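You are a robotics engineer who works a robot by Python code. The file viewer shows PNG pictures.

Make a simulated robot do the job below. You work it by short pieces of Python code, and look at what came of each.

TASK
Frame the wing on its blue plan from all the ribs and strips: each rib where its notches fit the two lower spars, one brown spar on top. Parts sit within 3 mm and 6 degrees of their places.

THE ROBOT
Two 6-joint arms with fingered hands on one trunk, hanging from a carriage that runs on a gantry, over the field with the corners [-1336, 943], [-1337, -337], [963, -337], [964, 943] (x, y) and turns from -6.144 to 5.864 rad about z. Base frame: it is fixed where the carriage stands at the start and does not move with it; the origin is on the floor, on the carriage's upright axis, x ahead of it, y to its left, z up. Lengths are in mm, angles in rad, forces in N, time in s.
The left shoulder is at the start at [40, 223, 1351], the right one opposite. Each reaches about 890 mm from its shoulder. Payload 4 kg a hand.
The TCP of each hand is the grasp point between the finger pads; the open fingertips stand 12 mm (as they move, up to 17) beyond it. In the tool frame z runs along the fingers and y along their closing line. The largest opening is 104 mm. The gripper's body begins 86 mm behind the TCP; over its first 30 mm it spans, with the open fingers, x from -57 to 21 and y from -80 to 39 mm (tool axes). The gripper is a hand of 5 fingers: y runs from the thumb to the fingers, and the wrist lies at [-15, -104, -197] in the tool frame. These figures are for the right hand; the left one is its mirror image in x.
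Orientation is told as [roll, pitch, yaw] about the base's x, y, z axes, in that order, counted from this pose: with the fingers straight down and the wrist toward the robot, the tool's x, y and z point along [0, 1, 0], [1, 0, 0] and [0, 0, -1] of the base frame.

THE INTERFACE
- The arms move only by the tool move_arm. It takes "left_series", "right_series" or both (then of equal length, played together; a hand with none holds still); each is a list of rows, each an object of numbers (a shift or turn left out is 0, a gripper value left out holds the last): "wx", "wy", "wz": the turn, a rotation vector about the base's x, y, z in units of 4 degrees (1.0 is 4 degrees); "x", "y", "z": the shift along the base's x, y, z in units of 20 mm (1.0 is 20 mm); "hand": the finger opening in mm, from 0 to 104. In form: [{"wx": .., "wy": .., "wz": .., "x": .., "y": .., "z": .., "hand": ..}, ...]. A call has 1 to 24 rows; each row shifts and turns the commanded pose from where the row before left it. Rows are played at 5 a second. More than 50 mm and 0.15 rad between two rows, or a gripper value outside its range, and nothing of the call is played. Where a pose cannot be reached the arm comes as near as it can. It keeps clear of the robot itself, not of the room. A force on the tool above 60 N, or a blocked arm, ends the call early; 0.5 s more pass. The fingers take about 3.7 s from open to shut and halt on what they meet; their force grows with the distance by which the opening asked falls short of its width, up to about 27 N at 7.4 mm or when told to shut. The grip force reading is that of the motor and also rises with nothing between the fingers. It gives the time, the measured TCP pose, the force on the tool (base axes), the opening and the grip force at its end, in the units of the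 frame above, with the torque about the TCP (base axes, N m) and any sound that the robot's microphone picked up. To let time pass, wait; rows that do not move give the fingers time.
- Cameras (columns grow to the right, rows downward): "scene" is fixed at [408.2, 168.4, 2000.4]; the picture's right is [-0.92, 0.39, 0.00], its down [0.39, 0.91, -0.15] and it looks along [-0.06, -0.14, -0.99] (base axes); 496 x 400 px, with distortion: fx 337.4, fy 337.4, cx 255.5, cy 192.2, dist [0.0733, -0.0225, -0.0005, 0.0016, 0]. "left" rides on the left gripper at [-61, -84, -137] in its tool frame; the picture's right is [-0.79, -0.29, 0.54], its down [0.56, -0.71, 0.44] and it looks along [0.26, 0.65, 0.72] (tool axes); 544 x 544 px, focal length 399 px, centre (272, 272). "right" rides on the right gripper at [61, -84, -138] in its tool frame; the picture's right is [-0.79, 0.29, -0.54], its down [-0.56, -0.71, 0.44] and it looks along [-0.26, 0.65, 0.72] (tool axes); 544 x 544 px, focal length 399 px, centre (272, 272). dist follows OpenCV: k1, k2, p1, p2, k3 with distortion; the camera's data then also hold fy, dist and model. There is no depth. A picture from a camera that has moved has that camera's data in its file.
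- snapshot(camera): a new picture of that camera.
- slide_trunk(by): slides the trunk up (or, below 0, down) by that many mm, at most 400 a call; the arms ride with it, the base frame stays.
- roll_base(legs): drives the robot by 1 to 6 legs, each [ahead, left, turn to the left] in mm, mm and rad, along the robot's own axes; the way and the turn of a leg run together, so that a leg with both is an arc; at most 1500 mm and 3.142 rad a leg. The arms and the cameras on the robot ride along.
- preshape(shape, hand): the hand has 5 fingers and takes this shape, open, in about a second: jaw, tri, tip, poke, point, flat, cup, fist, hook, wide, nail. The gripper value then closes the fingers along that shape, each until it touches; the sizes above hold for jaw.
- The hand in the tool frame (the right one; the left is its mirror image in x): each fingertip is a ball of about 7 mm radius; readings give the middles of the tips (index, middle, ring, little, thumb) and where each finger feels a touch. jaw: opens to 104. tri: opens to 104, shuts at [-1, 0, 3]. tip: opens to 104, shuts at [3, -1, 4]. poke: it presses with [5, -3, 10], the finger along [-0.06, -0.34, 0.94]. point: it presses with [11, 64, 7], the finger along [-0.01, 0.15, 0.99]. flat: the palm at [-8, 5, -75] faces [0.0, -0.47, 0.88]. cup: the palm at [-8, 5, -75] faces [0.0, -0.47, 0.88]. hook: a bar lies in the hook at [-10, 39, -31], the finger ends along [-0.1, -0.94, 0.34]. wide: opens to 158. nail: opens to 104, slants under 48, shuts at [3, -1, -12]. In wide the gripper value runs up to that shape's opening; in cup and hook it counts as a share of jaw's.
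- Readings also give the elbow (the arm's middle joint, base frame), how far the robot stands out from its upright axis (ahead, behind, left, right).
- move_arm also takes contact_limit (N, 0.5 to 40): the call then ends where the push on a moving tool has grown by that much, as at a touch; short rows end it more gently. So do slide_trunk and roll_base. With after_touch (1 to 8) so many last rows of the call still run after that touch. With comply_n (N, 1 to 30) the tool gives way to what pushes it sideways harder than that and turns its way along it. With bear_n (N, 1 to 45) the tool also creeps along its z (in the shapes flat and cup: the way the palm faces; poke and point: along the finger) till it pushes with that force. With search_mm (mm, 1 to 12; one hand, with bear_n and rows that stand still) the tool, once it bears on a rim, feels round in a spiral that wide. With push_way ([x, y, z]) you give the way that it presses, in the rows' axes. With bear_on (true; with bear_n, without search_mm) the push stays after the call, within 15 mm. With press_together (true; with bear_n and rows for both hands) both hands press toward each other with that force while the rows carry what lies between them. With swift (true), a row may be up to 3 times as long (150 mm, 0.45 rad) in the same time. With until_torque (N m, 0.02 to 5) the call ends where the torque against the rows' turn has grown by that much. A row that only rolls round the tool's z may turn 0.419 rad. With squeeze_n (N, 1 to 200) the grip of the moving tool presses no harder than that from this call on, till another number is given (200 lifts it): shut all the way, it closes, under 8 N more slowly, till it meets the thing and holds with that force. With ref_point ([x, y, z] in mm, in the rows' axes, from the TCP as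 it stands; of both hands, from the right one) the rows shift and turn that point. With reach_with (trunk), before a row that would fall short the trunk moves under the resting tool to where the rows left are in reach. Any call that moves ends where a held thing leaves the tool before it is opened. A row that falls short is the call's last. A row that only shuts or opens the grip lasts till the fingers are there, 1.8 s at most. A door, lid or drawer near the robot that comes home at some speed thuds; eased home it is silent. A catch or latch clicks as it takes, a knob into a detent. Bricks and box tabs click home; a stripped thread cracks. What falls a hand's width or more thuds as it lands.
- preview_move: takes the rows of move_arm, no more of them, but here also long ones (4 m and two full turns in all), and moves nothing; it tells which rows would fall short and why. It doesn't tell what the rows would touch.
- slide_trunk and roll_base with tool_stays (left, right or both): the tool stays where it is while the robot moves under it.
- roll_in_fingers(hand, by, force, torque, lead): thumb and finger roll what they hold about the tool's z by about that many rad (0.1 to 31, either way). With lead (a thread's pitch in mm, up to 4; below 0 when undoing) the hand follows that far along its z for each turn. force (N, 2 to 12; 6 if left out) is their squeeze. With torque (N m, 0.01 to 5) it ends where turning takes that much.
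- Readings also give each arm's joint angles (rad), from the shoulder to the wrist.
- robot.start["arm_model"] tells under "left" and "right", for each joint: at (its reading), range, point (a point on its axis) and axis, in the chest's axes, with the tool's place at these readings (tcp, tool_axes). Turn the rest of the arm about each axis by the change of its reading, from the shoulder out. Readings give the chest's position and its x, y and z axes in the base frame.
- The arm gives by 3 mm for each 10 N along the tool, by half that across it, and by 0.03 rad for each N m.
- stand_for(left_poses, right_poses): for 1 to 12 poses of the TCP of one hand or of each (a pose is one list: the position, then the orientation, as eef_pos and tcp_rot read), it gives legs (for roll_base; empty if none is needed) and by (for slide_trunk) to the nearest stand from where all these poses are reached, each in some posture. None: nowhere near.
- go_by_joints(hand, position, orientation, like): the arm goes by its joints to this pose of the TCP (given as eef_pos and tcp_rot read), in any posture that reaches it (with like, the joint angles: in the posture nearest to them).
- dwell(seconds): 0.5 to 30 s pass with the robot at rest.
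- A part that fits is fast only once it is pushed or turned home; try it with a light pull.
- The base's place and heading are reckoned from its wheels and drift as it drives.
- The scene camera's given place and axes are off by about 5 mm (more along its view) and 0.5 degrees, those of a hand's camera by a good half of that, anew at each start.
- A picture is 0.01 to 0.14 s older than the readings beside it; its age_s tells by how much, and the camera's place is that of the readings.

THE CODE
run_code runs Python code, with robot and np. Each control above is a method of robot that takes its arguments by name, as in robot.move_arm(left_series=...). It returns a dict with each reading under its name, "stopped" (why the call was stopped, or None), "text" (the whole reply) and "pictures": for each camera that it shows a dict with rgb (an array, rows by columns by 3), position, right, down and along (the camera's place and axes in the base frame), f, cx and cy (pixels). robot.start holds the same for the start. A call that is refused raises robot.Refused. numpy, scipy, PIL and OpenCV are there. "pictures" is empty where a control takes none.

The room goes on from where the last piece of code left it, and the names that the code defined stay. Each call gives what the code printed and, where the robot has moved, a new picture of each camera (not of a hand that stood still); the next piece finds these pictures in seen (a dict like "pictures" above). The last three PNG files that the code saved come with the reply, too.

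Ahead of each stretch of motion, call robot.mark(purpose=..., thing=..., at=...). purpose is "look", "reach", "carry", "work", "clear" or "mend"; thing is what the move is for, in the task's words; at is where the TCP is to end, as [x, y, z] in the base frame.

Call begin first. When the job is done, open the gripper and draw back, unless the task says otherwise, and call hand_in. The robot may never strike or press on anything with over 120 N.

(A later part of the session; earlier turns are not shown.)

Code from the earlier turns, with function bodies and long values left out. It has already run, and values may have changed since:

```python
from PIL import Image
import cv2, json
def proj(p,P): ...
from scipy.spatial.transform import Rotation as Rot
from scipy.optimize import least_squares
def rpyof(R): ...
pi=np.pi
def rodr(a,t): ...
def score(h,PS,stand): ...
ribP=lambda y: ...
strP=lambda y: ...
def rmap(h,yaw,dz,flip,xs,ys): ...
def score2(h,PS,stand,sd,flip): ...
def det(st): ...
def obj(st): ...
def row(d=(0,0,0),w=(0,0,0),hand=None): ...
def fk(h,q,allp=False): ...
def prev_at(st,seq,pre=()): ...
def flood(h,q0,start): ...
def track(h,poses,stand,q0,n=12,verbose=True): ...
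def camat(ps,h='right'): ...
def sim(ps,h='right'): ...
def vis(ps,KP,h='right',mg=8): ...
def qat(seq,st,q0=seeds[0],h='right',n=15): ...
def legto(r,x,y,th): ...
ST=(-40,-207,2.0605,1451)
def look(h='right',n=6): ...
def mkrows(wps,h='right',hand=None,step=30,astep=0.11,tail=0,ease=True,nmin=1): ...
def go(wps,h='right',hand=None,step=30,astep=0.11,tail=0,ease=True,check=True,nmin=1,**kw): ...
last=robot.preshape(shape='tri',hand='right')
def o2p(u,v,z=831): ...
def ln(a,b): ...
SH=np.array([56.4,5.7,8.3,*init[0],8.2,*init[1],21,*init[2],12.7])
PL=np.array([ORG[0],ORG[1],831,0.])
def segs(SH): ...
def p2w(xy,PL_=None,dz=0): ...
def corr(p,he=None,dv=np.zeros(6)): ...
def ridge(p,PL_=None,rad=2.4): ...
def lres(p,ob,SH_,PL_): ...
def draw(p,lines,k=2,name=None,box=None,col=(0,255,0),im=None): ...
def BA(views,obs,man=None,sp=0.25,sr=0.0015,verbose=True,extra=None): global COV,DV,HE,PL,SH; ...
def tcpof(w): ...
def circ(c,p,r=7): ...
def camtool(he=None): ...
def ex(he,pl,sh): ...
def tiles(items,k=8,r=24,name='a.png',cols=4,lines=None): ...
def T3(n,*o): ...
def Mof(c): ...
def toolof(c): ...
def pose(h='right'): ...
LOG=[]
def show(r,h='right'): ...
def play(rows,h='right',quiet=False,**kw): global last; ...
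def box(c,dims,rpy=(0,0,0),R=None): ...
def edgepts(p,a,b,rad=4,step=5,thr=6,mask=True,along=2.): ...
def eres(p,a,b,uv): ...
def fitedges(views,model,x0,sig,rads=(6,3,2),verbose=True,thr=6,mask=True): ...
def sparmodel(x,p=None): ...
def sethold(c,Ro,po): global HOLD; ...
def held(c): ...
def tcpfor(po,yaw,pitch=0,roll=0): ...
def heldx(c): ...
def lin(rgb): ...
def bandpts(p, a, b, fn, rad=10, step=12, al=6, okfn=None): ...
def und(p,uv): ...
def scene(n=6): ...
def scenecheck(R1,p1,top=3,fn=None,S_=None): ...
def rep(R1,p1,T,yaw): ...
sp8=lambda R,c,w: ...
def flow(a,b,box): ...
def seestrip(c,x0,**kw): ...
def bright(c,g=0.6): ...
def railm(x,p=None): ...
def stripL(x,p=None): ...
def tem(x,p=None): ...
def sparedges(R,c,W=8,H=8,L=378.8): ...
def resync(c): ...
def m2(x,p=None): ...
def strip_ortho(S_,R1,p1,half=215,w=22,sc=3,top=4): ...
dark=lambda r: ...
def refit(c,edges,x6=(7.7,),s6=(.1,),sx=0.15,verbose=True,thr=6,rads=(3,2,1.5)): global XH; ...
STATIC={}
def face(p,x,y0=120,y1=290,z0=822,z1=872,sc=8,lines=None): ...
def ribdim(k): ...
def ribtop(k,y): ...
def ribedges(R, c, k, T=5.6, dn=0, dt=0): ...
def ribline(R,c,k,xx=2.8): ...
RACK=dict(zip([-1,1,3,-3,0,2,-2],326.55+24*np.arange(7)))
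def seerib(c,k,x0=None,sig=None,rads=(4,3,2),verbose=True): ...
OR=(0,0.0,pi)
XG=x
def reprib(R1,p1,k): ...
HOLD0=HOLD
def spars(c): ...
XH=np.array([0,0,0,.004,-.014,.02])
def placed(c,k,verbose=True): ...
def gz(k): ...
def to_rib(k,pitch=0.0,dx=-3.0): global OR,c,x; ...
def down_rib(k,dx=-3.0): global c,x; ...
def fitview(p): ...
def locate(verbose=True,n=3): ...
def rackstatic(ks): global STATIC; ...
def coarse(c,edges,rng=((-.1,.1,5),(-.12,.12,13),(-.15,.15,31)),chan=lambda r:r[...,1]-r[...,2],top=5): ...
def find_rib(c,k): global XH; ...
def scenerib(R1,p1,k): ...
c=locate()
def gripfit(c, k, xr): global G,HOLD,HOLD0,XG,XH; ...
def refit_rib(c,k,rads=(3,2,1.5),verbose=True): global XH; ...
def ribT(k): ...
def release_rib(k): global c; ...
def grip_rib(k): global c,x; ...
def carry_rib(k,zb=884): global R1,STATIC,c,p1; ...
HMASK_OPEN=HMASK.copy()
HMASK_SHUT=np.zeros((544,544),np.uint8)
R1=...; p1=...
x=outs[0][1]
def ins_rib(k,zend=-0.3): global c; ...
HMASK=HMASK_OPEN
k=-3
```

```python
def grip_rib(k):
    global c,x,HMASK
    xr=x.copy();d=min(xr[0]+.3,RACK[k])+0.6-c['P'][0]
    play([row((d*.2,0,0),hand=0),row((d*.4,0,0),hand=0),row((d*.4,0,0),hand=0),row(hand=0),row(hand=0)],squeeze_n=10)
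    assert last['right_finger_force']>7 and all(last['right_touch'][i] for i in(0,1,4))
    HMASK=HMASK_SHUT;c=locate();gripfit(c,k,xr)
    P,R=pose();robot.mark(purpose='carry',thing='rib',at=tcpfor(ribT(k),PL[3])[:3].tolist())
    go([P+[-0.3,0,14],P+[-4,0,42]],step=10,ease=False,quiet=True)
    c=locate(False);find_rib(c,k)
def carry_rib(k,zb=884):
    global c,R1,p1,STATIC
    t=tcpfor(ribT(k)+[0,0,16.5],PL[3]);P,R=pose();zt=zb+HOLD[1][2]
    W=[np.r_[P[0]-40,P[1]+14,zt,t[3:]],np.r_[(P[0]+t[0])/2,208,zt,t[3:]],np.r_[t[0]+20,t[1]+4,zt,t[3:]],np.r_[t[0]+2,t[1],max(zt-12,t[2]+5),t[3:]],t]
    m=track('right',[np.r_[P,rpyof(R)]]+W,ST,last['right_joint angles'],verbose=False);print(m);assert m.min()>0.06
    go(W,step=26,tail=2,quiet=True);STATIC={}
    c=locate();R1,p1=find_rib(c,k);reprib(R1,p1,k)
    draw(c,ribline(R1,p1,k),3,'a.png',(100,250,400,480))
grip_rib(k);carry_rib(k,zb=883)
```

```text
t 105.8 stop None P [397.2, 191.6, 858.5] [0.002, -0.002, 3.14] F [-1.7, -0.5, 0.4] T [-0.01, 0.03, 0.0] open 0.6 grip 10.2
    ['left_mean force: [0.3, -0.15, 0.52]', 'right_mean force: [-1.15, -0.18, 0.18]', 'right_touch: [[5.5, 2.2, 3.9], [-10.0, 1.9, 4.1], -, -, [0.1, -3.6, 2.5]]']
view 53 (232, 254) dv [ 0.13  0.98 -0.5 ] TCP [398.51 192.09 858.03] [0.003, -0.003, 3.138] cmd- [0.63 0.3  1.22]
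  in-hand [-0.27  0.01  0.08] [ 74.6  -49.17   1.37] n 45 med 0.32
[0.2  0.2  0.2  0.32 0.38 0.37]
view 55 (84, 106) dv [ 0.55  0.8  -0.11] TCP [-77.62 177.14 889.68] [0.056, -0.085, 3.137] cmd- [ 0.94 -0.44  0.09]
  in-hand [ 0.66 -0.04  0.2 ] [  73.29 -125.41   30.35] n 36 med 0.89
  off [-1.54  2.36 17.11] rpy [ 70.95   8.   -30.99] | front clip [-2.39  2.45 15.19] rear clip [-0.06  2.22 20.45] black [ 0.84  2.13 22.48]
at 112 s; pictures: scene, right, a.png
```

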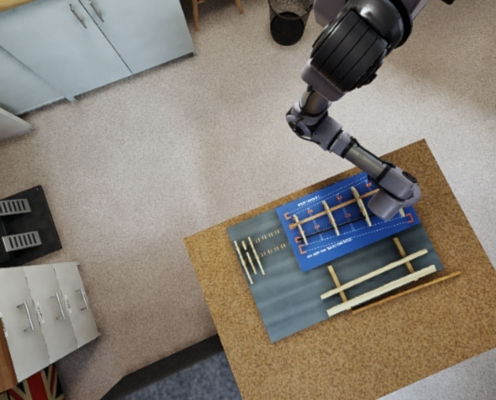

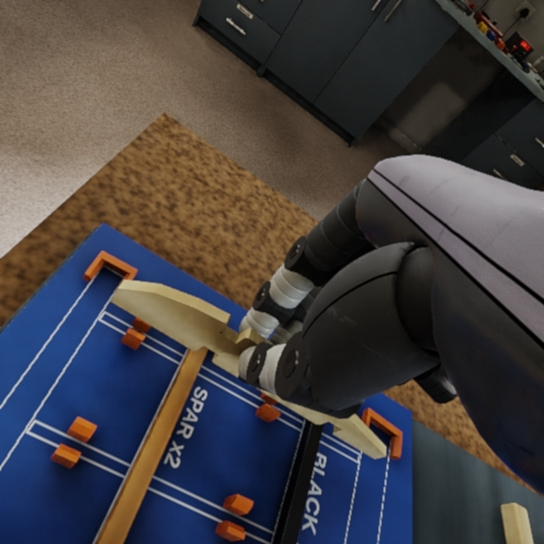

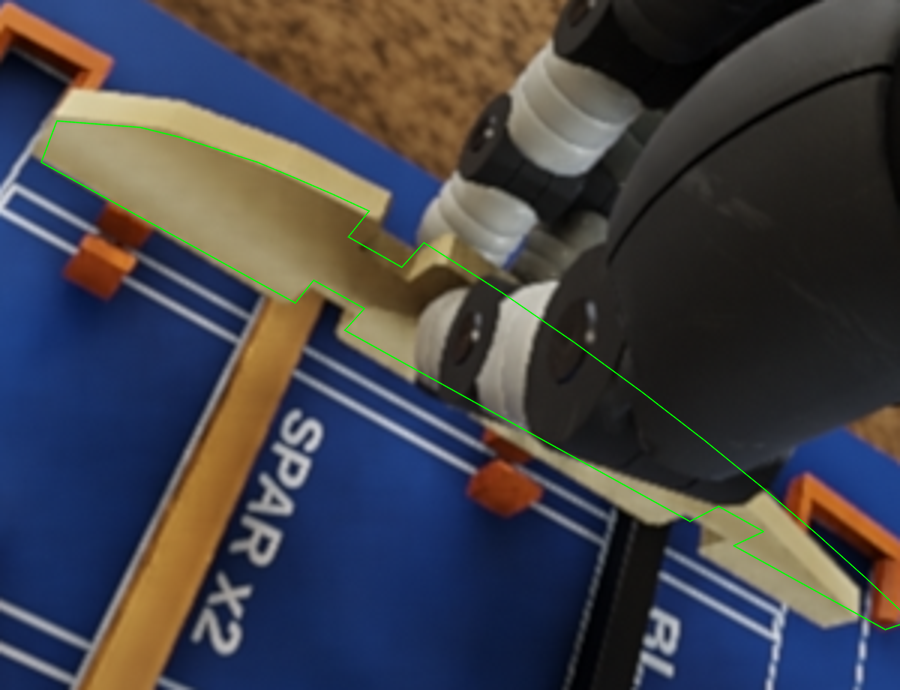

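```python
def fitscore(c,E):
    e=np.concatenate([eres(c,a,b,edgepts(c,a,b,2)) for a,b in E]);return np.exp(-e*e/.5).sum()
def find_rib(c,k,extra=()):
    global XH
    w0=coarse(c,lambda R,p:ribedges(R,p,k,*XG[6:]));prev=XH[3:6].copy();out=[]
    starts=[w0,prev]+[np.array(e) for e in extra]+[np.array([.06,py,w0[2]+(py-w0[1])*-0.65]) for py in(-.05,-.025,0,.025,.05)]
    for w in starts:
        XH=np.r_[0,0,0,w];refit_rib(c,k,rads=(4,2.5),verbose=False);R1,p1=refit_rib(c,k,rads=(2,1.5),verbose=False)
        out.append((fitscore(c,ribedges(R1,p1,k,*XG[6:])),XH.copy()))
    s,XH=max(out,key=lambda o:o[0]);print('  scores',np.array([o[0] for o in out]).round(0))
    return refit_rib(c,k,rads=(2,1.5))
find_rib(LOG[54],k);R1,p1=find_rib(c,k,[(.07,-.02,-.01)]);reprib(R1,p1,k)
draw(c,ribline(R1,p1,k)+[p2w(s) for s in segs(SH)],3,'a.png',(0,220,420,544));
```

```text
scores [30. 26. 28. 28. 28. 28. 22.]
  in-hand [-0.26 -0.02  0.05] [ 72.2  -49.36   1.12] n 45 med 0.34
  scores [23. 26. 26. 28. 28. 29. 27. 27.]
  in-hand [-0.11 -0.24 -0.28] [ 63.19 -19.23 -31.58] n 48 med 0.40
  off [-0.51  0.53 19.2 ] rpy [-31.91  19.71  34.63] | front clip [ 0.44  0.56 20.07] rear clip [-2.17  0.48 17.7 ] black [-3.18  0.45 16.79]
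at 112 s; pictures: a.png
```

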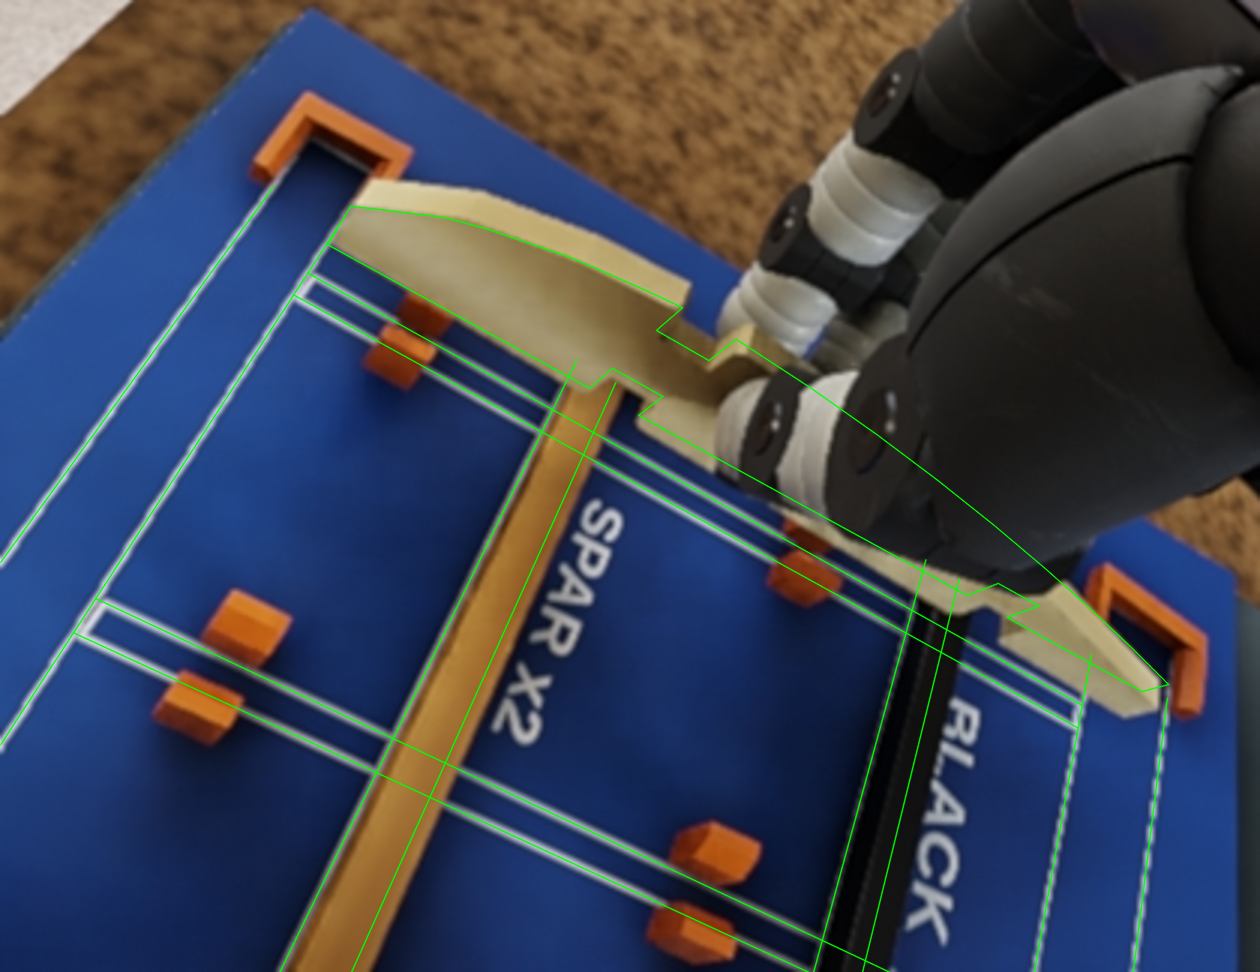

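```python
def tailstarts(c,k):
    f=c['rgb'].astype(float);m=((f[...,1]-f[...,2]>18)&(f[...,1]>0.8*f[...,0])&(f[...,1]>90)&(HMASK==0)).astype(np.uint8);m[:385]=0;m[:,:295]=0
    n_,lab=cv2.connectedComponents(m);n,t,H,b=ribdim(k);out=[]
    Ro,po=c['R']@HOLD0[0],c['P']+c['R']@HOLD0[1];g=c['P']+c['R']@[-1,1.3,3.5];X=Ro@[2.75,t,6.5]+po-g
    for l in range(1,n_):
        v,u=np.nonzero(lab==l)
        if len(u)<60:continue
        i=(0.7*u+0.7*v).argmax();tip=np.array([u[i],v[i]])
        s=least_squares(lambda w:proj(c,Rot.from_rotvec(c['R']@[.06,w[0],w[1]]).as_matrix()@X+g)[0]-tip,[0,0],x_scale=.01)
        if np.abs(s.x).max()<.15:out.append(np.r_[.06,s.x])
    return out
def find_rib(c,k,extra=()):
    global XH
    prev=XH[3:6].copy();out=[];ts=tailstarts(c,k)
    starts=ts+[prev]+[np.array(e) for e in extra]+[coarse(c,lambda R,p:ribedges(R,p,k,*XG[6:]),rng=((0,.1,3),(-.08,.08,17),(-.12,.12,41)))]
    for w in starts:
        XH=np.r_[0,0,0,w];refit_rib(c,k,rads=(3,2),verbose=False);R1,p1=refit_rib(c,k,rads=(2,1.5),verbose=False)
        out.append((fitscore(c,ribedges(R1,p1,k,*XG[6:])),XH.copy()))
    s,XH=max(out,key=lambda o:o[0]);print('  scores',np.array([o[0] for o in out]).round(0),[(t*1e3).round() for t in ts])
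    return refit_rib(c,k,rads=(2,1.5))
R1,p1=find_rib(c,k);reprib(R1,p1,k)
draw(c,ribline(R1,p1,k),4,'a.png',(100,260,400,470));
```

```text
scores [25. 29. 23.] [array([60., -1.,  7.])]
  in-hand [-0.1  -0.22 -0.3 ] [ 64.52 -19.15 -31.88] n 49 med 0.39
  off [-0.48  0.53 19.22] rpy [-31.99  18.39  34.99] | front clip [ 0.48  0.56 20.09] rear clip [-2.16  0.47 17.72] black [-3.18  0.44 16.8 ]
at 112 s; pictures: a.png
```

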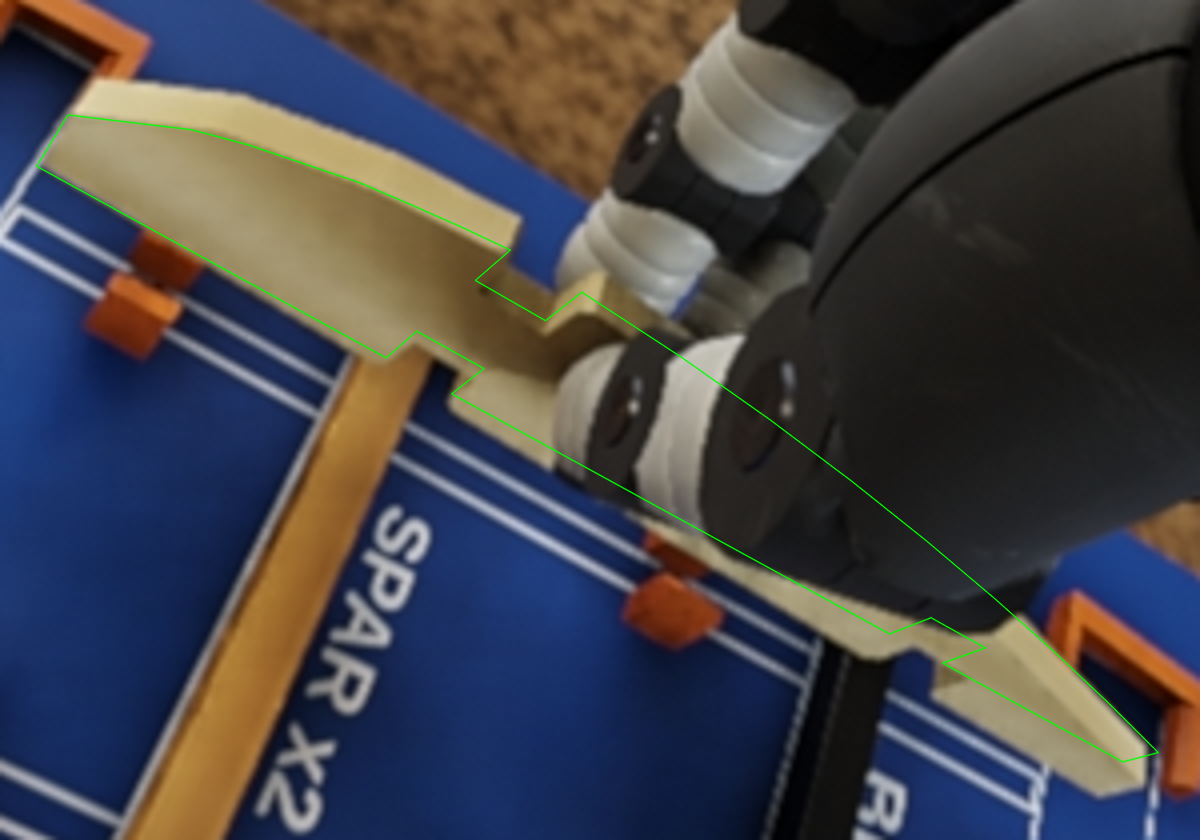

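```python
def touchmid():
    L=[]
    for q in LOG[::-1]:
        t=q['r'].get('right_touch')
        if not t or not all(t[i] for i in(0,1,4)):break
        L.append((0.62*t[0][1]+0.38*t[1][1]+t[4][1])/2)
    return float(np.mean(L))
def setmid(k,y):
    global HOLD0
    Ro,po=HOLD0;po=po.copy();po[1]+=y-(po+Ro@[0,16,ribtop(k,25)-4])[1];HOLD0=(Ro,po)
def refit_rib(c,k,rads=(3,2,1.5),verbose=True):
    global XH
    Ro,po=c['R']@HOLD0[0],c['P']+c['R']@HOLD0[1];g=c['P']+c['R']@[-1,.7,3.5]
    def ps(x):
        D=Rot.from_rotvec(c['R']@x[3:6]).as_matrix();return D@Ro,g+c['R']@x[:3]+D@(po-g)
    m=lambda x,p:ribedges(*ps(x),k,*XG[6:])
    x=fitedges([c],m,np.r_[0,0,0,XH[3:6]],[.7,.6,.7,.04,.02,.03],rads=rads,verbose=False)
    R1,p1=ps(x);sethold(c,R1,p1);XH=x[:6]
    e=np.concatenate([eres(c,a,b,edgepts(c,a,b,2)) for a,b in m(x,c)])
    if verbose:print('  in-hand',x[:3],x[3:6]*1e3,'n',len(e),'med %.2f'%np.median(np.abs(e)))
    c['fit']=(len(e),np.median(np.abs(e)))
    return R1,p1
def find_rib(c,k):
    global XH
    prev=XH[3:6].copy();out=[];tm=touchmid()
    for y in (tm+0.7,tm-0.3,tm+1.6):
        setmid(k,y)
        for w in tailstarts(c,k)+[prev,coarse(c,lambda R,p:ribedges(R,p,k,*XG[6:]),rng=((0,.1,3),(-.06,.06,9),(-.12,.12,31)),top=3)]:
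            XH=np.r_[0,0,0,w];refit_rib(c,k,rads=(3,2),verbose=False);R1,p1=refit_rib(c,k,rads=(2.5,1.5),verbose=False)
            out.append((fitscore(c,ribedges(R1,p1,k,*XG[6:])),XH.copy(),y))
        if max(o[0] for o in out)>36:break
    s,XH,y=max(out,key=lambda o:o[0]);print('  scores',np.array([o[0] for o in out]).round(0),'touch mid %.2f'%tm,'y %.2f'%(y+XH[1]))
    setmid(k,y+0.5*XH[1])
    return refit_rib(c,k,rads=(2.5,1.5))
R1,p1=find_rib(c,k);reprib(R1,p1,k)
draw(c,ribline(R1,p1,k),4,'a.png',(100,260,400,470));
```

```text
scores [43. 17. 43.] touch mid -1.27 y -0.29
  in-hand [-0.25  0.15  0.41] [94.65 -5.24 -3.43] n 57 med 0.27
  off [ 1.11  0.26 18.78] rpy [-47.54 -12.88   8.68] | front clip [ 1.33  0.29 20.06] rear clip [ 0.73  0.21 16.54] black [ 0.5   0.17 15.18]
at 112 s; pictures: a.png
```

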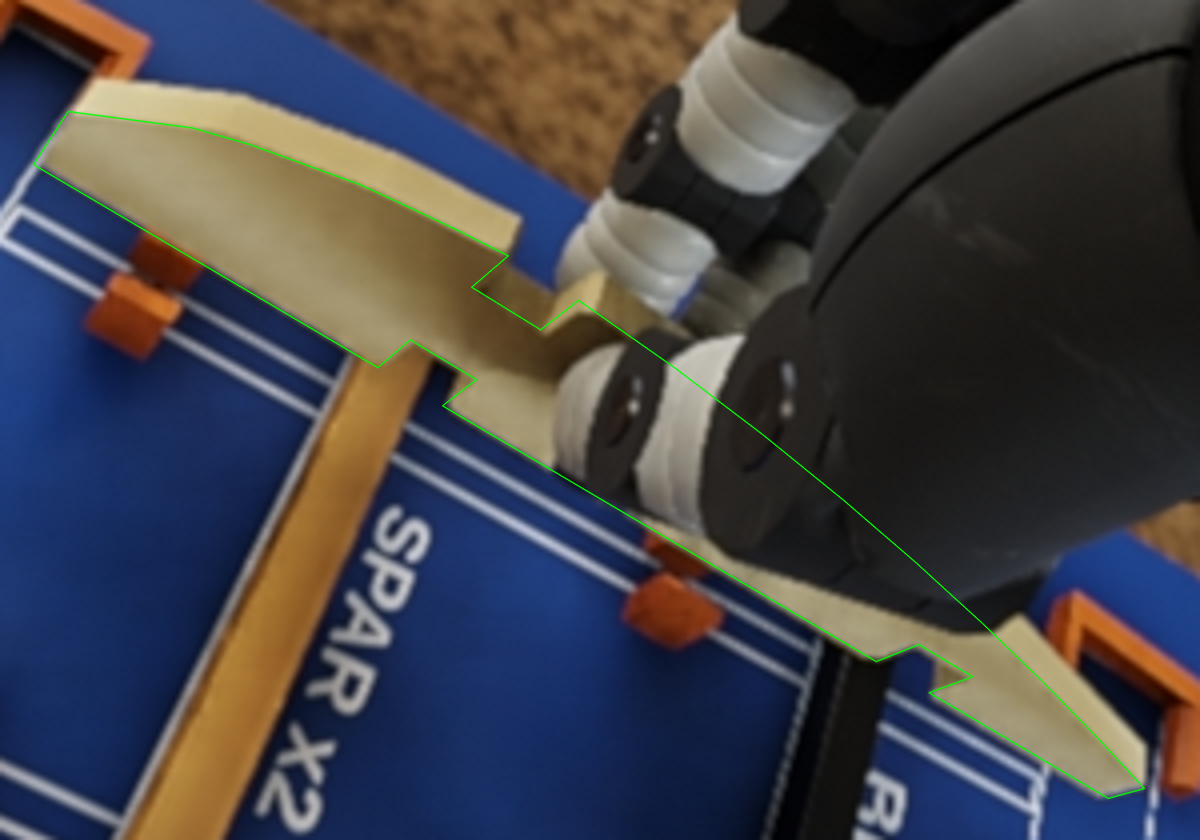

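```python
ins_rib(k,0.0)
```

```text
view 56 (80, 85) dv [ 0.84  0.26 -1.7 ] TCP [-77.1  174.95 881.58] [0.01, -0.101, 3.134] cmd- [-0.19  0.14 -0.01]
  off [ 1.03 -0.63  9.93] rpy [-1.78  3.29  0.31] | front clip [ 1.04 -0.63  9.98] rear clip [ 1.02 -0.63  9.85] black [ 1.01 -0.63  9.8 ]
t 114.6 stop None P [-80.1, 176.3, 871.6] [0.008, -0.093, 3.132] F [0.1, -0.8, 2.7] T [0.01, 0.01, 0.0] open 1.6 grip 10.0
    ['left_mean force: [-0.13, -0.09, 0.18]', 'right_mean force: [0.49, -0.59, 2.96]', 'right_touch: [[5.9, 0.8, 3.0], [-9.9, 0.9, 3.0], -, -, [-1.2, -4.0, 3.1]]']
view 57 (62, 62) dv [-0.3   0.47 -0.68] TCP [-78.63 175.87 870.97] [0.007, -0.094, 3.132] cmd- [ 0.4  -0.21  0.67]
  off [-0.3   0.37 -0.71] rpy [ 1.   -4.29 -1.51] | front clip [-0.34  0.37 -0.74] rear clip [-0.23  0.37 -0.67] black [-0.19  0.37 -0.64]
at 115 s; pictures: scene, right, a.png
```

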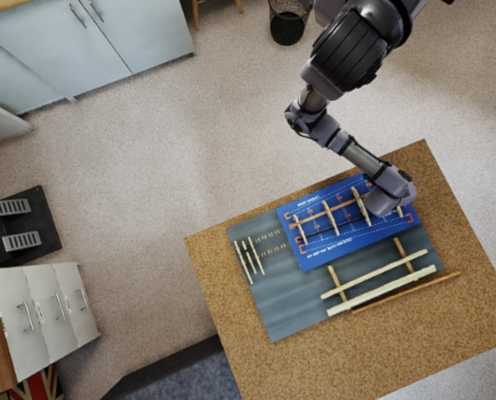

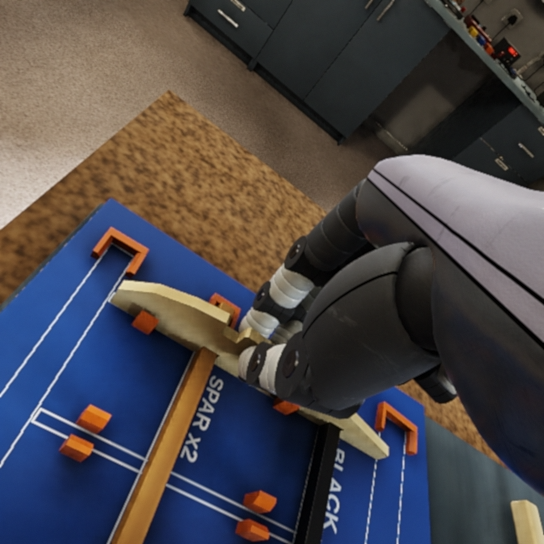

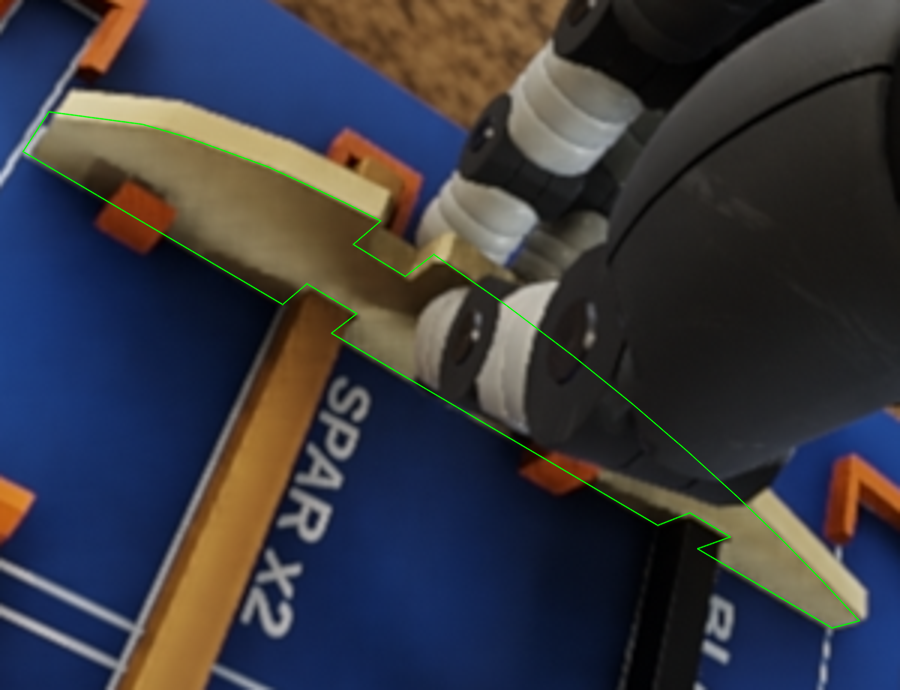

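```python
def to_rib(k,pitch=0.0,dx=-3.0):
    global c,x,OR
    OR=(0,pitch,pi);P,R=pose();X=RACK[k]+dx
    robot.mark(purpose='reach',thing='rib',at=[RACK[k],191.7,gz(k)])
    W=[np.r_[P+[25,5,0],OR],((P[0]+X)/2,205,900,*OR),(X-25,194,896,*OR),(X,191.7,885,*OR),(X,191.7,874,*OR)]
    m=track('right',[np.r_[P,rpyof(R)]]+W,ST,last['right_joint angles'],verbose=False);print(m);assert m.min()>0.06
    go(W,step=30,tail=2,quiet=True)
    c=locate();x=seerib(c,k)
HMASK=HMASK_OPEN
release_rib(k);spars(c)
k=0;rackstatic([2,-2]);to_rib(k,-0.02,dx=-2.8);down_rib(k,dx=-2.8)
assert not last['stopped'] and abs(c['P'][2]-gz(k))<1.5
```

```text
view 58 (65, 65) dv [-0.54 -0.08 -0.19] TCP [-74.91 176.05 905.8 ] [0.008, -0.095, 3.132] cmd- [-0.32 -0.4   1.65]
  placed -3 [-0.    0.72  0.12] [-2.34 -0.97 -1.08]
  spars dy [0.58 0.34]
[0.37 0.37 0.29 0.2  0.22 0.23]
view 59 (242, 258) dv [ 0.01 -0.08 -1.62] TCP [421.59 189.97 875.12] [0.004, -0.02, 3.14] cmd- [-2.16  1.33  0.53]
  rib 0 [422.54 176.6  829.  ] [-0.   -9.1   0.44] [ 5.51 -0.07 -0.44] n 38 med 0.20
t 123.1 stop None P [415.3, 193.0, 851.8] [-0.004, -0.015, -3.142] F [-0.4, 0.0, 0.3] T [0.0, 0.03, 0.0] open 12.7 grip 0.0
view 60 (197, 219) dv [-0.51 -0.03 -0.88] TCP [417.35 192.64 852.95] [-0.003, -0.016, 3.14] cmd- [0.24 0.49 0.92]
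  rib 0 [422.42 176.67 829.  ] [   0.   -128.64    6.47] [ 5.69 -0.03  0.77] n 38 med 0.18
at 123 s; pictures: scene, right, b.png
```

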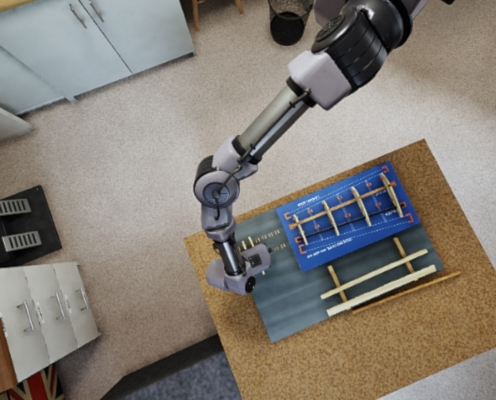

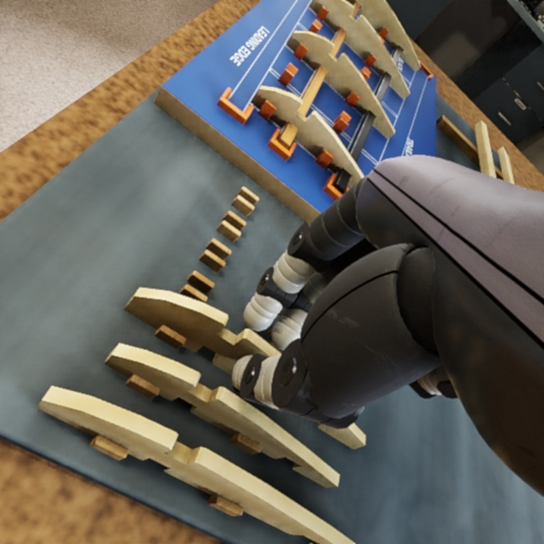

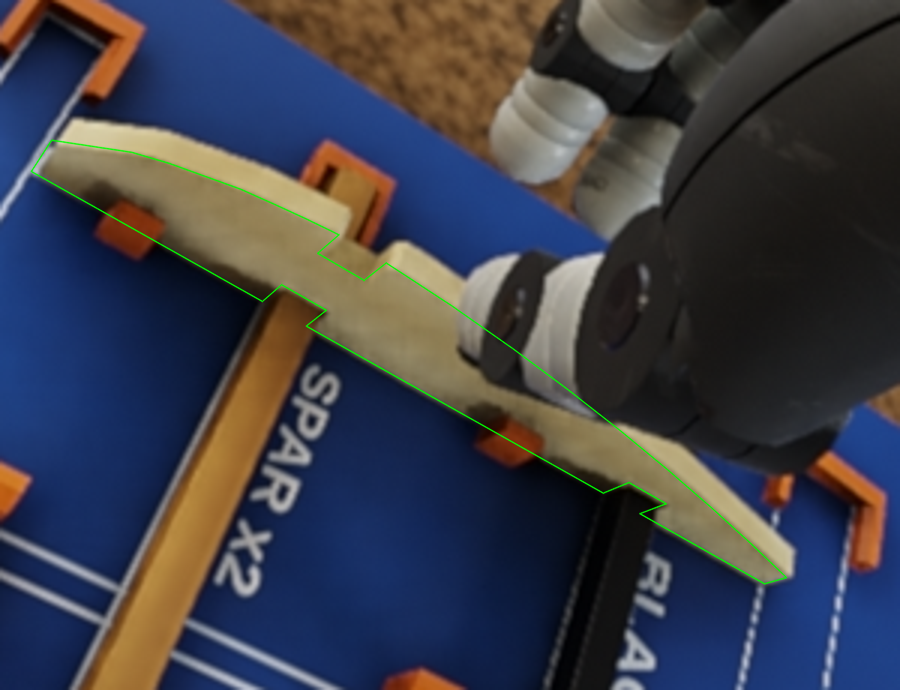

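```python
def grip_rib(k):
    global c,x,HMASK
    xr=x.copy();d=min(xr[0]+.3,RACK[k])+0.2-c['P'][0];pre=[]
    if d>3.8:pre=[row((d-3,0,0))];d=3
    play(pre+[row((d*.25,0,0),hand=0),row((d*.4,0,0),hand=0),row((d*.35,0,0),hand=0),row(hand=0),row(hand=0)],squeeze_n=10)
    assert last['right_finger_force']>7 and all(last['right_touch'][i] for i in(0,1,4))
    HMASK=HMASK_SHUT;c=locate();gripfit(c,k,xr)
    P,R=pose();robot.mark(purpose='carry',thing='rib',at=tcpfor(ribT(k),PL[3])[:3].tolist())
    go([P+[-0.3,0,14],P+[-4,0,42]],step=10,ease=False,quiet=True)
    c=locate(False);find_rib(c,k)
grip_rib(k);carry_rib(k,zb=883)
```

```text
t 125.2 stop None P [421.6, 193.6, 853.3] [-0.004, -0.015, -3.14] F [-1.0, 0.5, -0.5] T [0.03, 0.0, 0.01] open 1.7 grip 9.6
    ['left_mean force: [-0.15, 0.19, -0.14]', 'right_mean force: [-0.65, 0.23, 0.01]', 'right_touch: [[5.7, 3.5, 3.8], [-9.7, 1.3, 3.5], -, -, [-0.2, -1.6, 3.1]]']
view 61 (204, 229) dv [ 0.92  0.72 -0.45] TCP [422.8  192.23 854.06] [-0.005, -0.016, 3.141] cmd- [ 0.19  0.9  -0.19]
  scores [37. 19. 37.] touch mid 0.32 y 1.50
  in-hand [ 0.85  0.39 -0.64] [71.62 20.13 71.71] n 49 med 0.28
[0.22 0.22 0.21 0.22 0.33 0.35]
view 63 (150, 153) dv [ 0.24 -1.14  0.48] TCP [ 88.52 177.33 882.8 ] [-0.029, -0.088, -3.071] cmd- [0.59 0.14 0.59]
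  scores [44. 44. 44.] touch mid 0.10 y 0.97
  in-hand [ 1.06  0.12 -1.32] [63.39  6.26 94.08] n 50 med 0.17
  off [ 0.03  1.21 16.6 ] rpy [ 12.2   10.97 -23.75] | front clip [-0.62  1.22 16.27] rear clip [ 0.96  1.19 17.08] black [ 1.53  1.18 17.37]
at 130 s; pictures: scene, right, a.png
```

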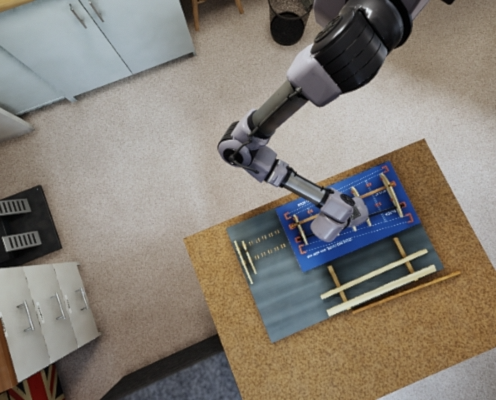

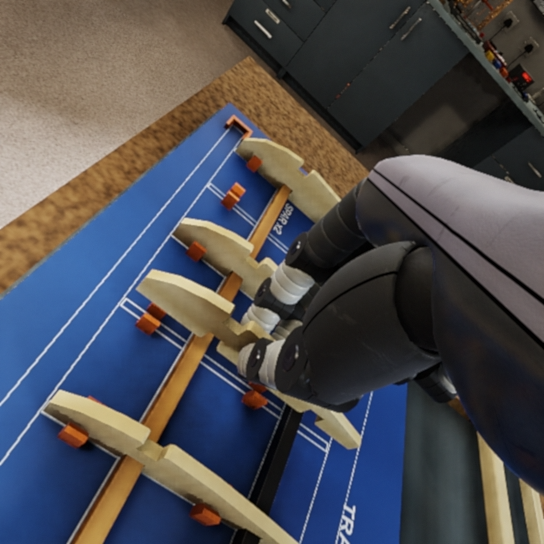

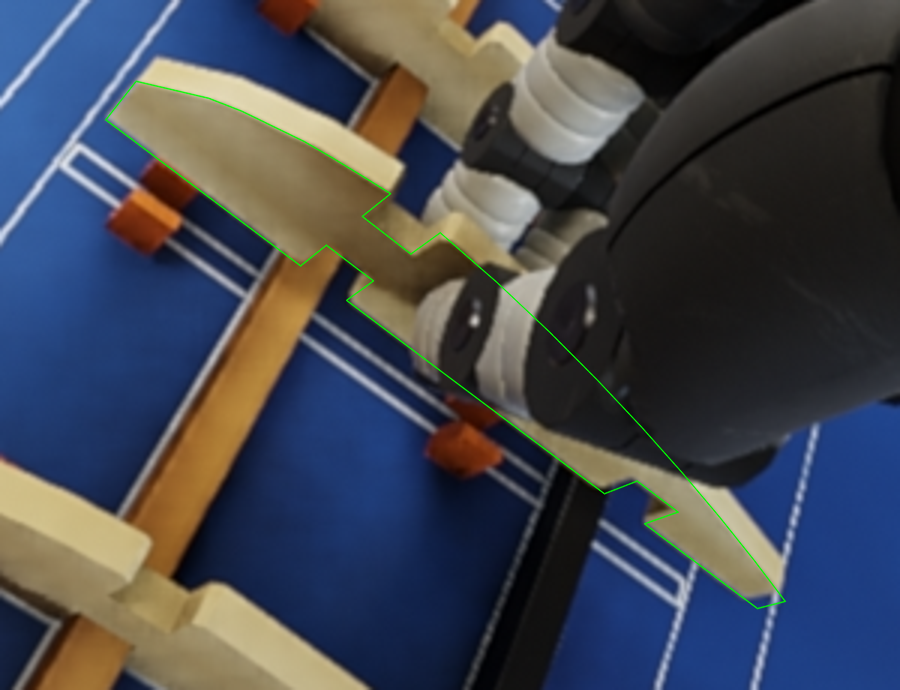

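```python
_edgepts=edgepts
RIBMODE=True
def edgepts(p,a,b,rad=4,**kw):
    a=np.array(a);b=np.array(b);L=np.linalg.norm(b-a)
    if RIBMODE and L<13 and abs(b[1]-a[1])<0.5*L and a[0]<300:
        if 'ch' not in p:
            f=p['rgb'].astype(float);p['ch']=np.repeat((0.41*f[...,0]-f[...,2])[...,None],3,2)
        q=dict(p);q['rgb']=p['ch'];return _edgepts(q,a,b,rad,**kw)
    return _edgepts(p,a,b,rad,**kw)
R1,p1=find_rib(c,k);reprib(R1,p1,k);spars(c)
draw(c,ribline(R1,p1,k),4,'b.png',(100,260,400,470));
```

```text
scores [42. 42. 41.] touch mid 0.10 y 1.80
  in-hand [ 0.71  0.56 -0.09] [70.62 -0.07 98.66] n 50 med 0.20
  off [-0.9   1.71 15.33] rpy [ 18.6    4.15 -28.8 ] | front clip [-1.68  1.72 14.83] rear clip [ 0.23  1.68 16.06] black [ 0.92  1.67 16.51]
  spars dy [0.44 0.24]
at 130 s; pictures: b.png
```

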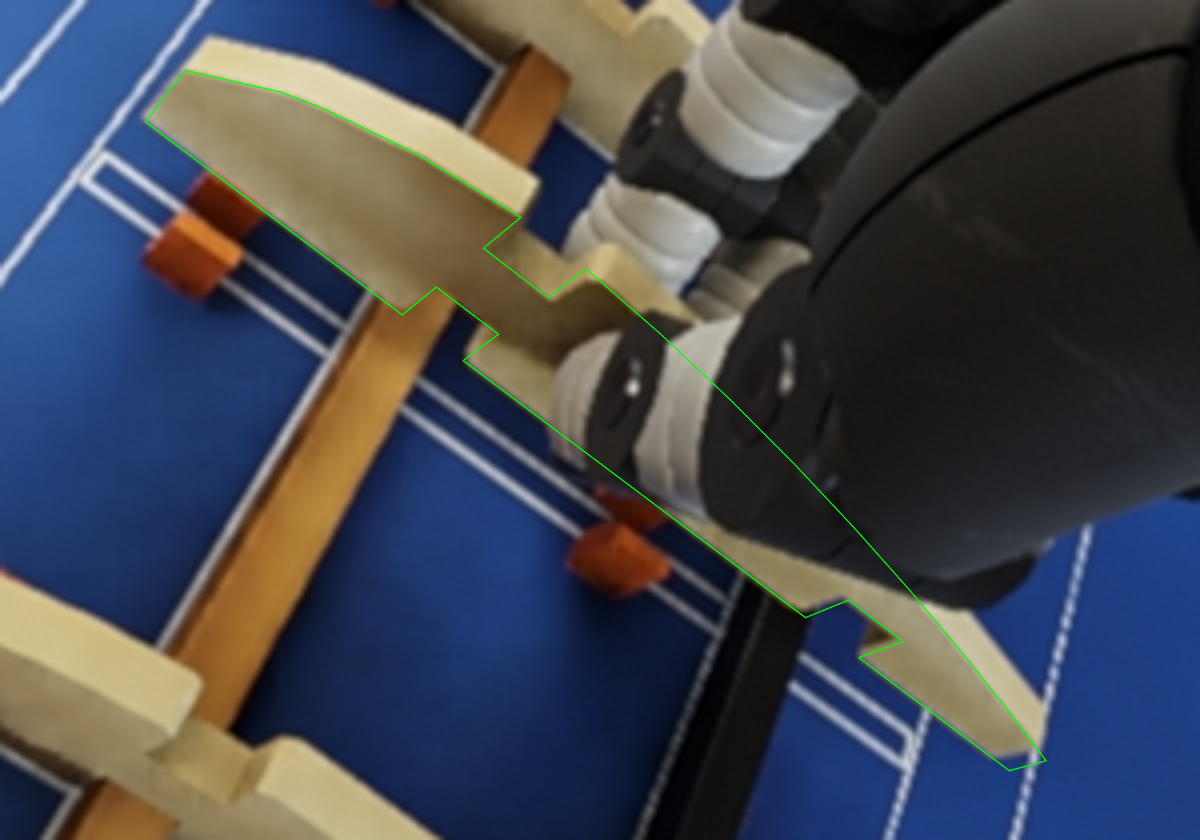

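```python
def face2(p,R,c0,xx=2.75,y0=-55,y1=120,z0=-6,z1=36,sc=8,k=None):
    Y,Z=np.meshgrid(np.arange(y0,y1,1/sc),np.arange(z1,z0,-1/sc))
    uv=proj(p,np.stack([np.full(Y.size,xx),Y.ravel(),Z.ravel()],1)@R.T+c0).astype(np.float32)
    im=cv2.remap(p['rgb'],uv[:,0].reshape(Y.shape),uv[:,1].reshape(Y.shape),cv2.INTER_CUBIC).copy()
    l=ribline(np.eye(3),np.zeros(3),k)[0][:,1:]
    cv2.polylines(im,[np.round(np.stack([(l[:,0]-y0)*sc,(z1-l[:,1])*sc],1)*16).astype(np.int32)],False,(0,255,0),1,cv2.LINE_AA,4);return im
r0=np.array([422.5,176.58,829])
Image.fromarray(np.vstack([face2(bright(LOG[59],.8),np.eye(3),r0,k=0),face2(bright(LOG[52],.8),np.eye(3),r0,k=0),face2(c,R1,p1,k=0),face2(LOG[62],*held(LOG[62]),k=0)])).save('a.png')
```

```text
at 130 s; pictures: a.png
```

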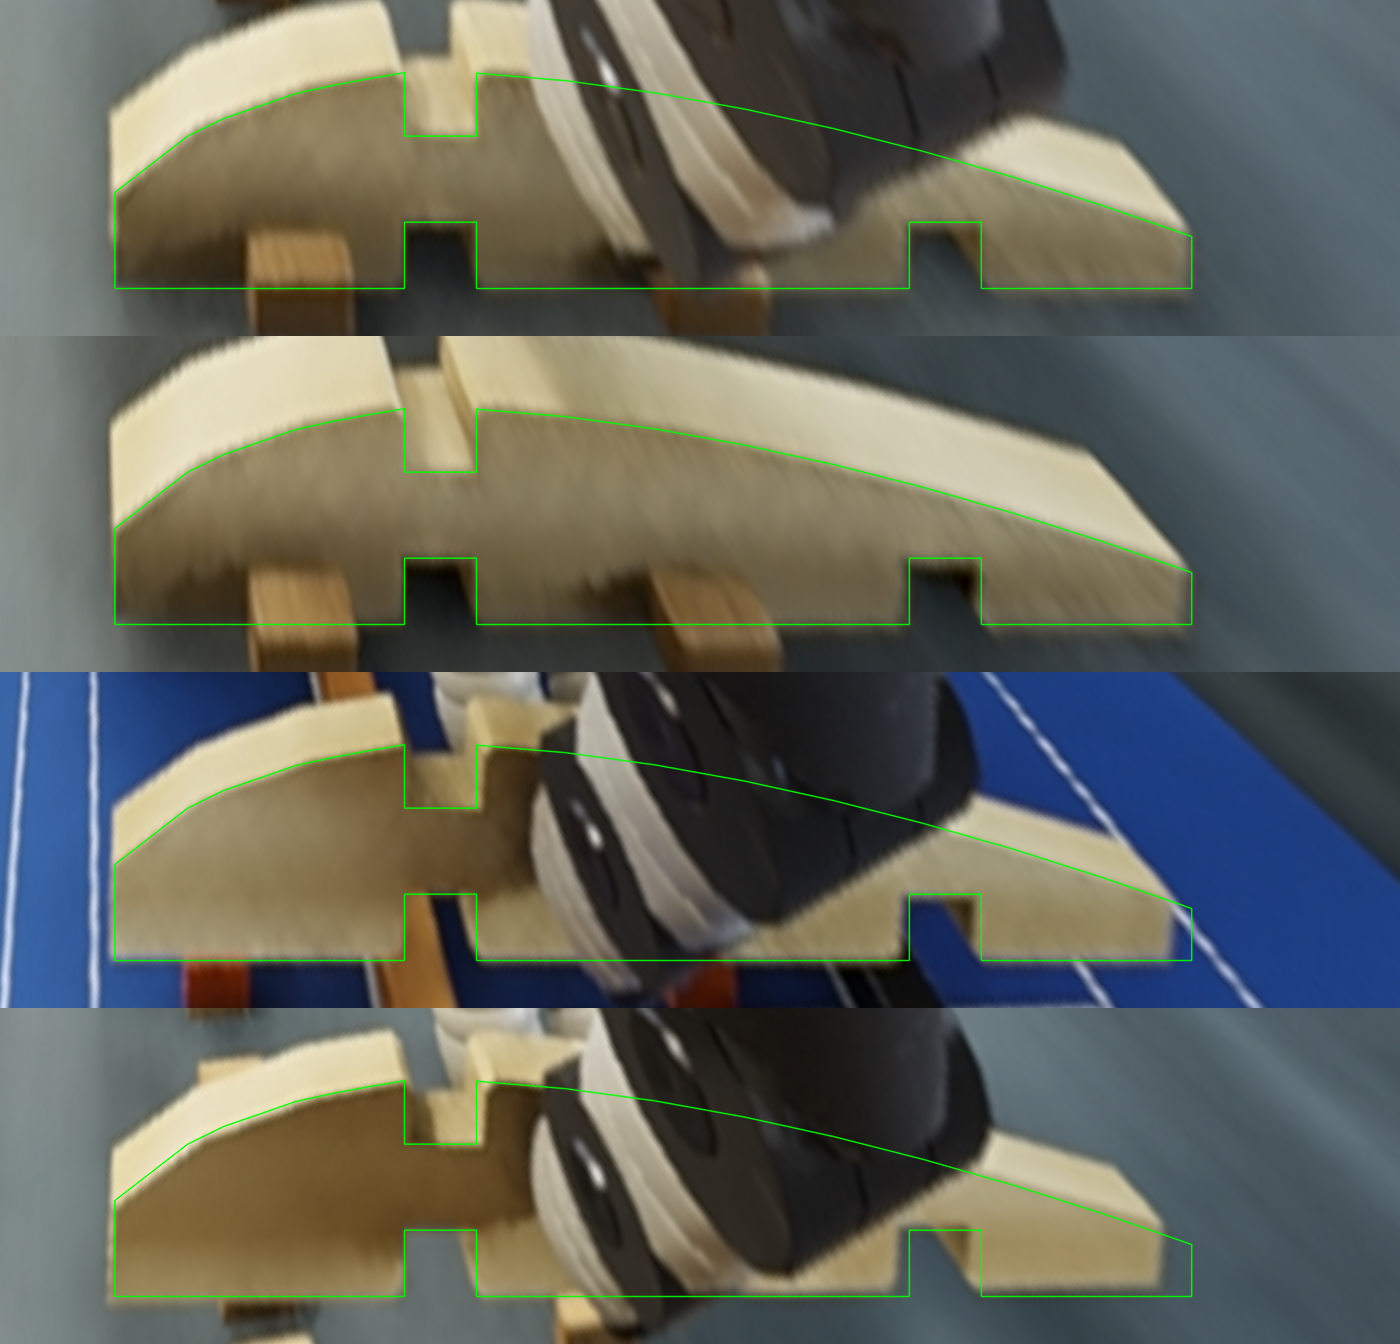

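```python
_find=find_rib
def tailres(c,R1,p1,k):
    E=ribedges(R1,p1,k,*XG[6:]);e=eres(c,*E[21],edgepts(c,*E[21],5));return float(np.median(e)) if len(e) else np.nan
def find_rib(c,k):
    global XH
    R1,p1=_find(c,k);x1=XH.copy();out=[]
    for d in(0,-.03,-.015,.015,.03):
        XH=x1+[0,0,0,0,d,-.62*d];refit_rib(c,k,rads=(2.5,2),verbose=False);R1,p1=refit_rib(c,k,rads=(2.5,1.5),verbose=False)
        tr=tailres(c,R1,p1,k);out.append((fitscore(c,ribedges(R1,p1,k,*XG[6:]))-(3*min(abs(tr),3) if tr==tr else 0),tr,XH.copy()))
    print('  ',[(round(o[0]),round(o[1],1)) for o in out]);XH=max(out,key=lambda o:o[0])[2]
    return refit_rib(c,k,rads=(2.5,1.5))
XG[8]=-0.2
R1,p1=find_rib(c,k);reprib(R1,p1,k)
Image.fromarray(face2(c,R1,p1,k=k)).save('b.png')
assert abs(tailres(c,R1,p1,k))<1.2
ins_rib(k,-0.1)
```

```text
scores [43. 42. 43.] touch mid 0.10 y 1.38
  in-hand [ 0.22  0.31 -0.76] [68.28 34.51 77.48] n 51 med 0.21
   [(37, -1.8), (35, -2.6), (37, -1.8), (38, -0.7), (39, -0.5)]
  in-hand [ 0.21  0.48 -0.67] [65.63 37.16 72.32] n 51 med 0.23
  off [-0.19  1.41 16.51] rpy [-17.27   7.17  -0.59] | front clip [-0.2   1.42 16.97] rear clip [-0.17  1.41 15.83] black [-0.16  1.4  15.42]
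view 64 (135, 139) dv [ 0.95  0.47 -0.38] TCP [ 88.66 175.62 876.42] [-0.045, -0.08, -3.069] cmd- [0.46 0.03 0.54]
  off [0.11 0.09 9.86] rpy [-0.9   0.58 -0.27] | front clip [0.1  0.09 9.89] rear clip [0.12 0.09 9.83] black [0.13 0.09 9.8 ]
t 132.8 stop None P [86.8, 175.7, 866.6] [-0.044, -0.08, -3.068] F [-1.1, 0.3, -0.7] T [0.0, 0.01, 0.0] open 0.3 grip 9.5
    ['left_mean force: [0.37, -0.39, 0.1]', 'right_mean force: [-1.33, -0.09, 0.54]', 'right_touch: [[6.3, 3.6, 4.3], [-10.0, 1.9, 4.2], -, -, [0.5, -3.3, 2.5]]']
view 65 (131, 133) dv [ 0.24  0.23 -0.27] TCP [ 88.82 174.99 866.32] [-0.044, -0.082, -3.069] cmd- [0.2  0.57 0.69]
  off [ 0.23 -0.57 -0.21] rpy [-2.22  2.24 -0.24] | front clip [ 0.22 -0.57 -0.15] rear clip [ 0.24 -0.57 -0.3 ] black [ 0.25 -0.57 -0.35]
at 133 s; pictures: scene, right, b.png, a.png
```

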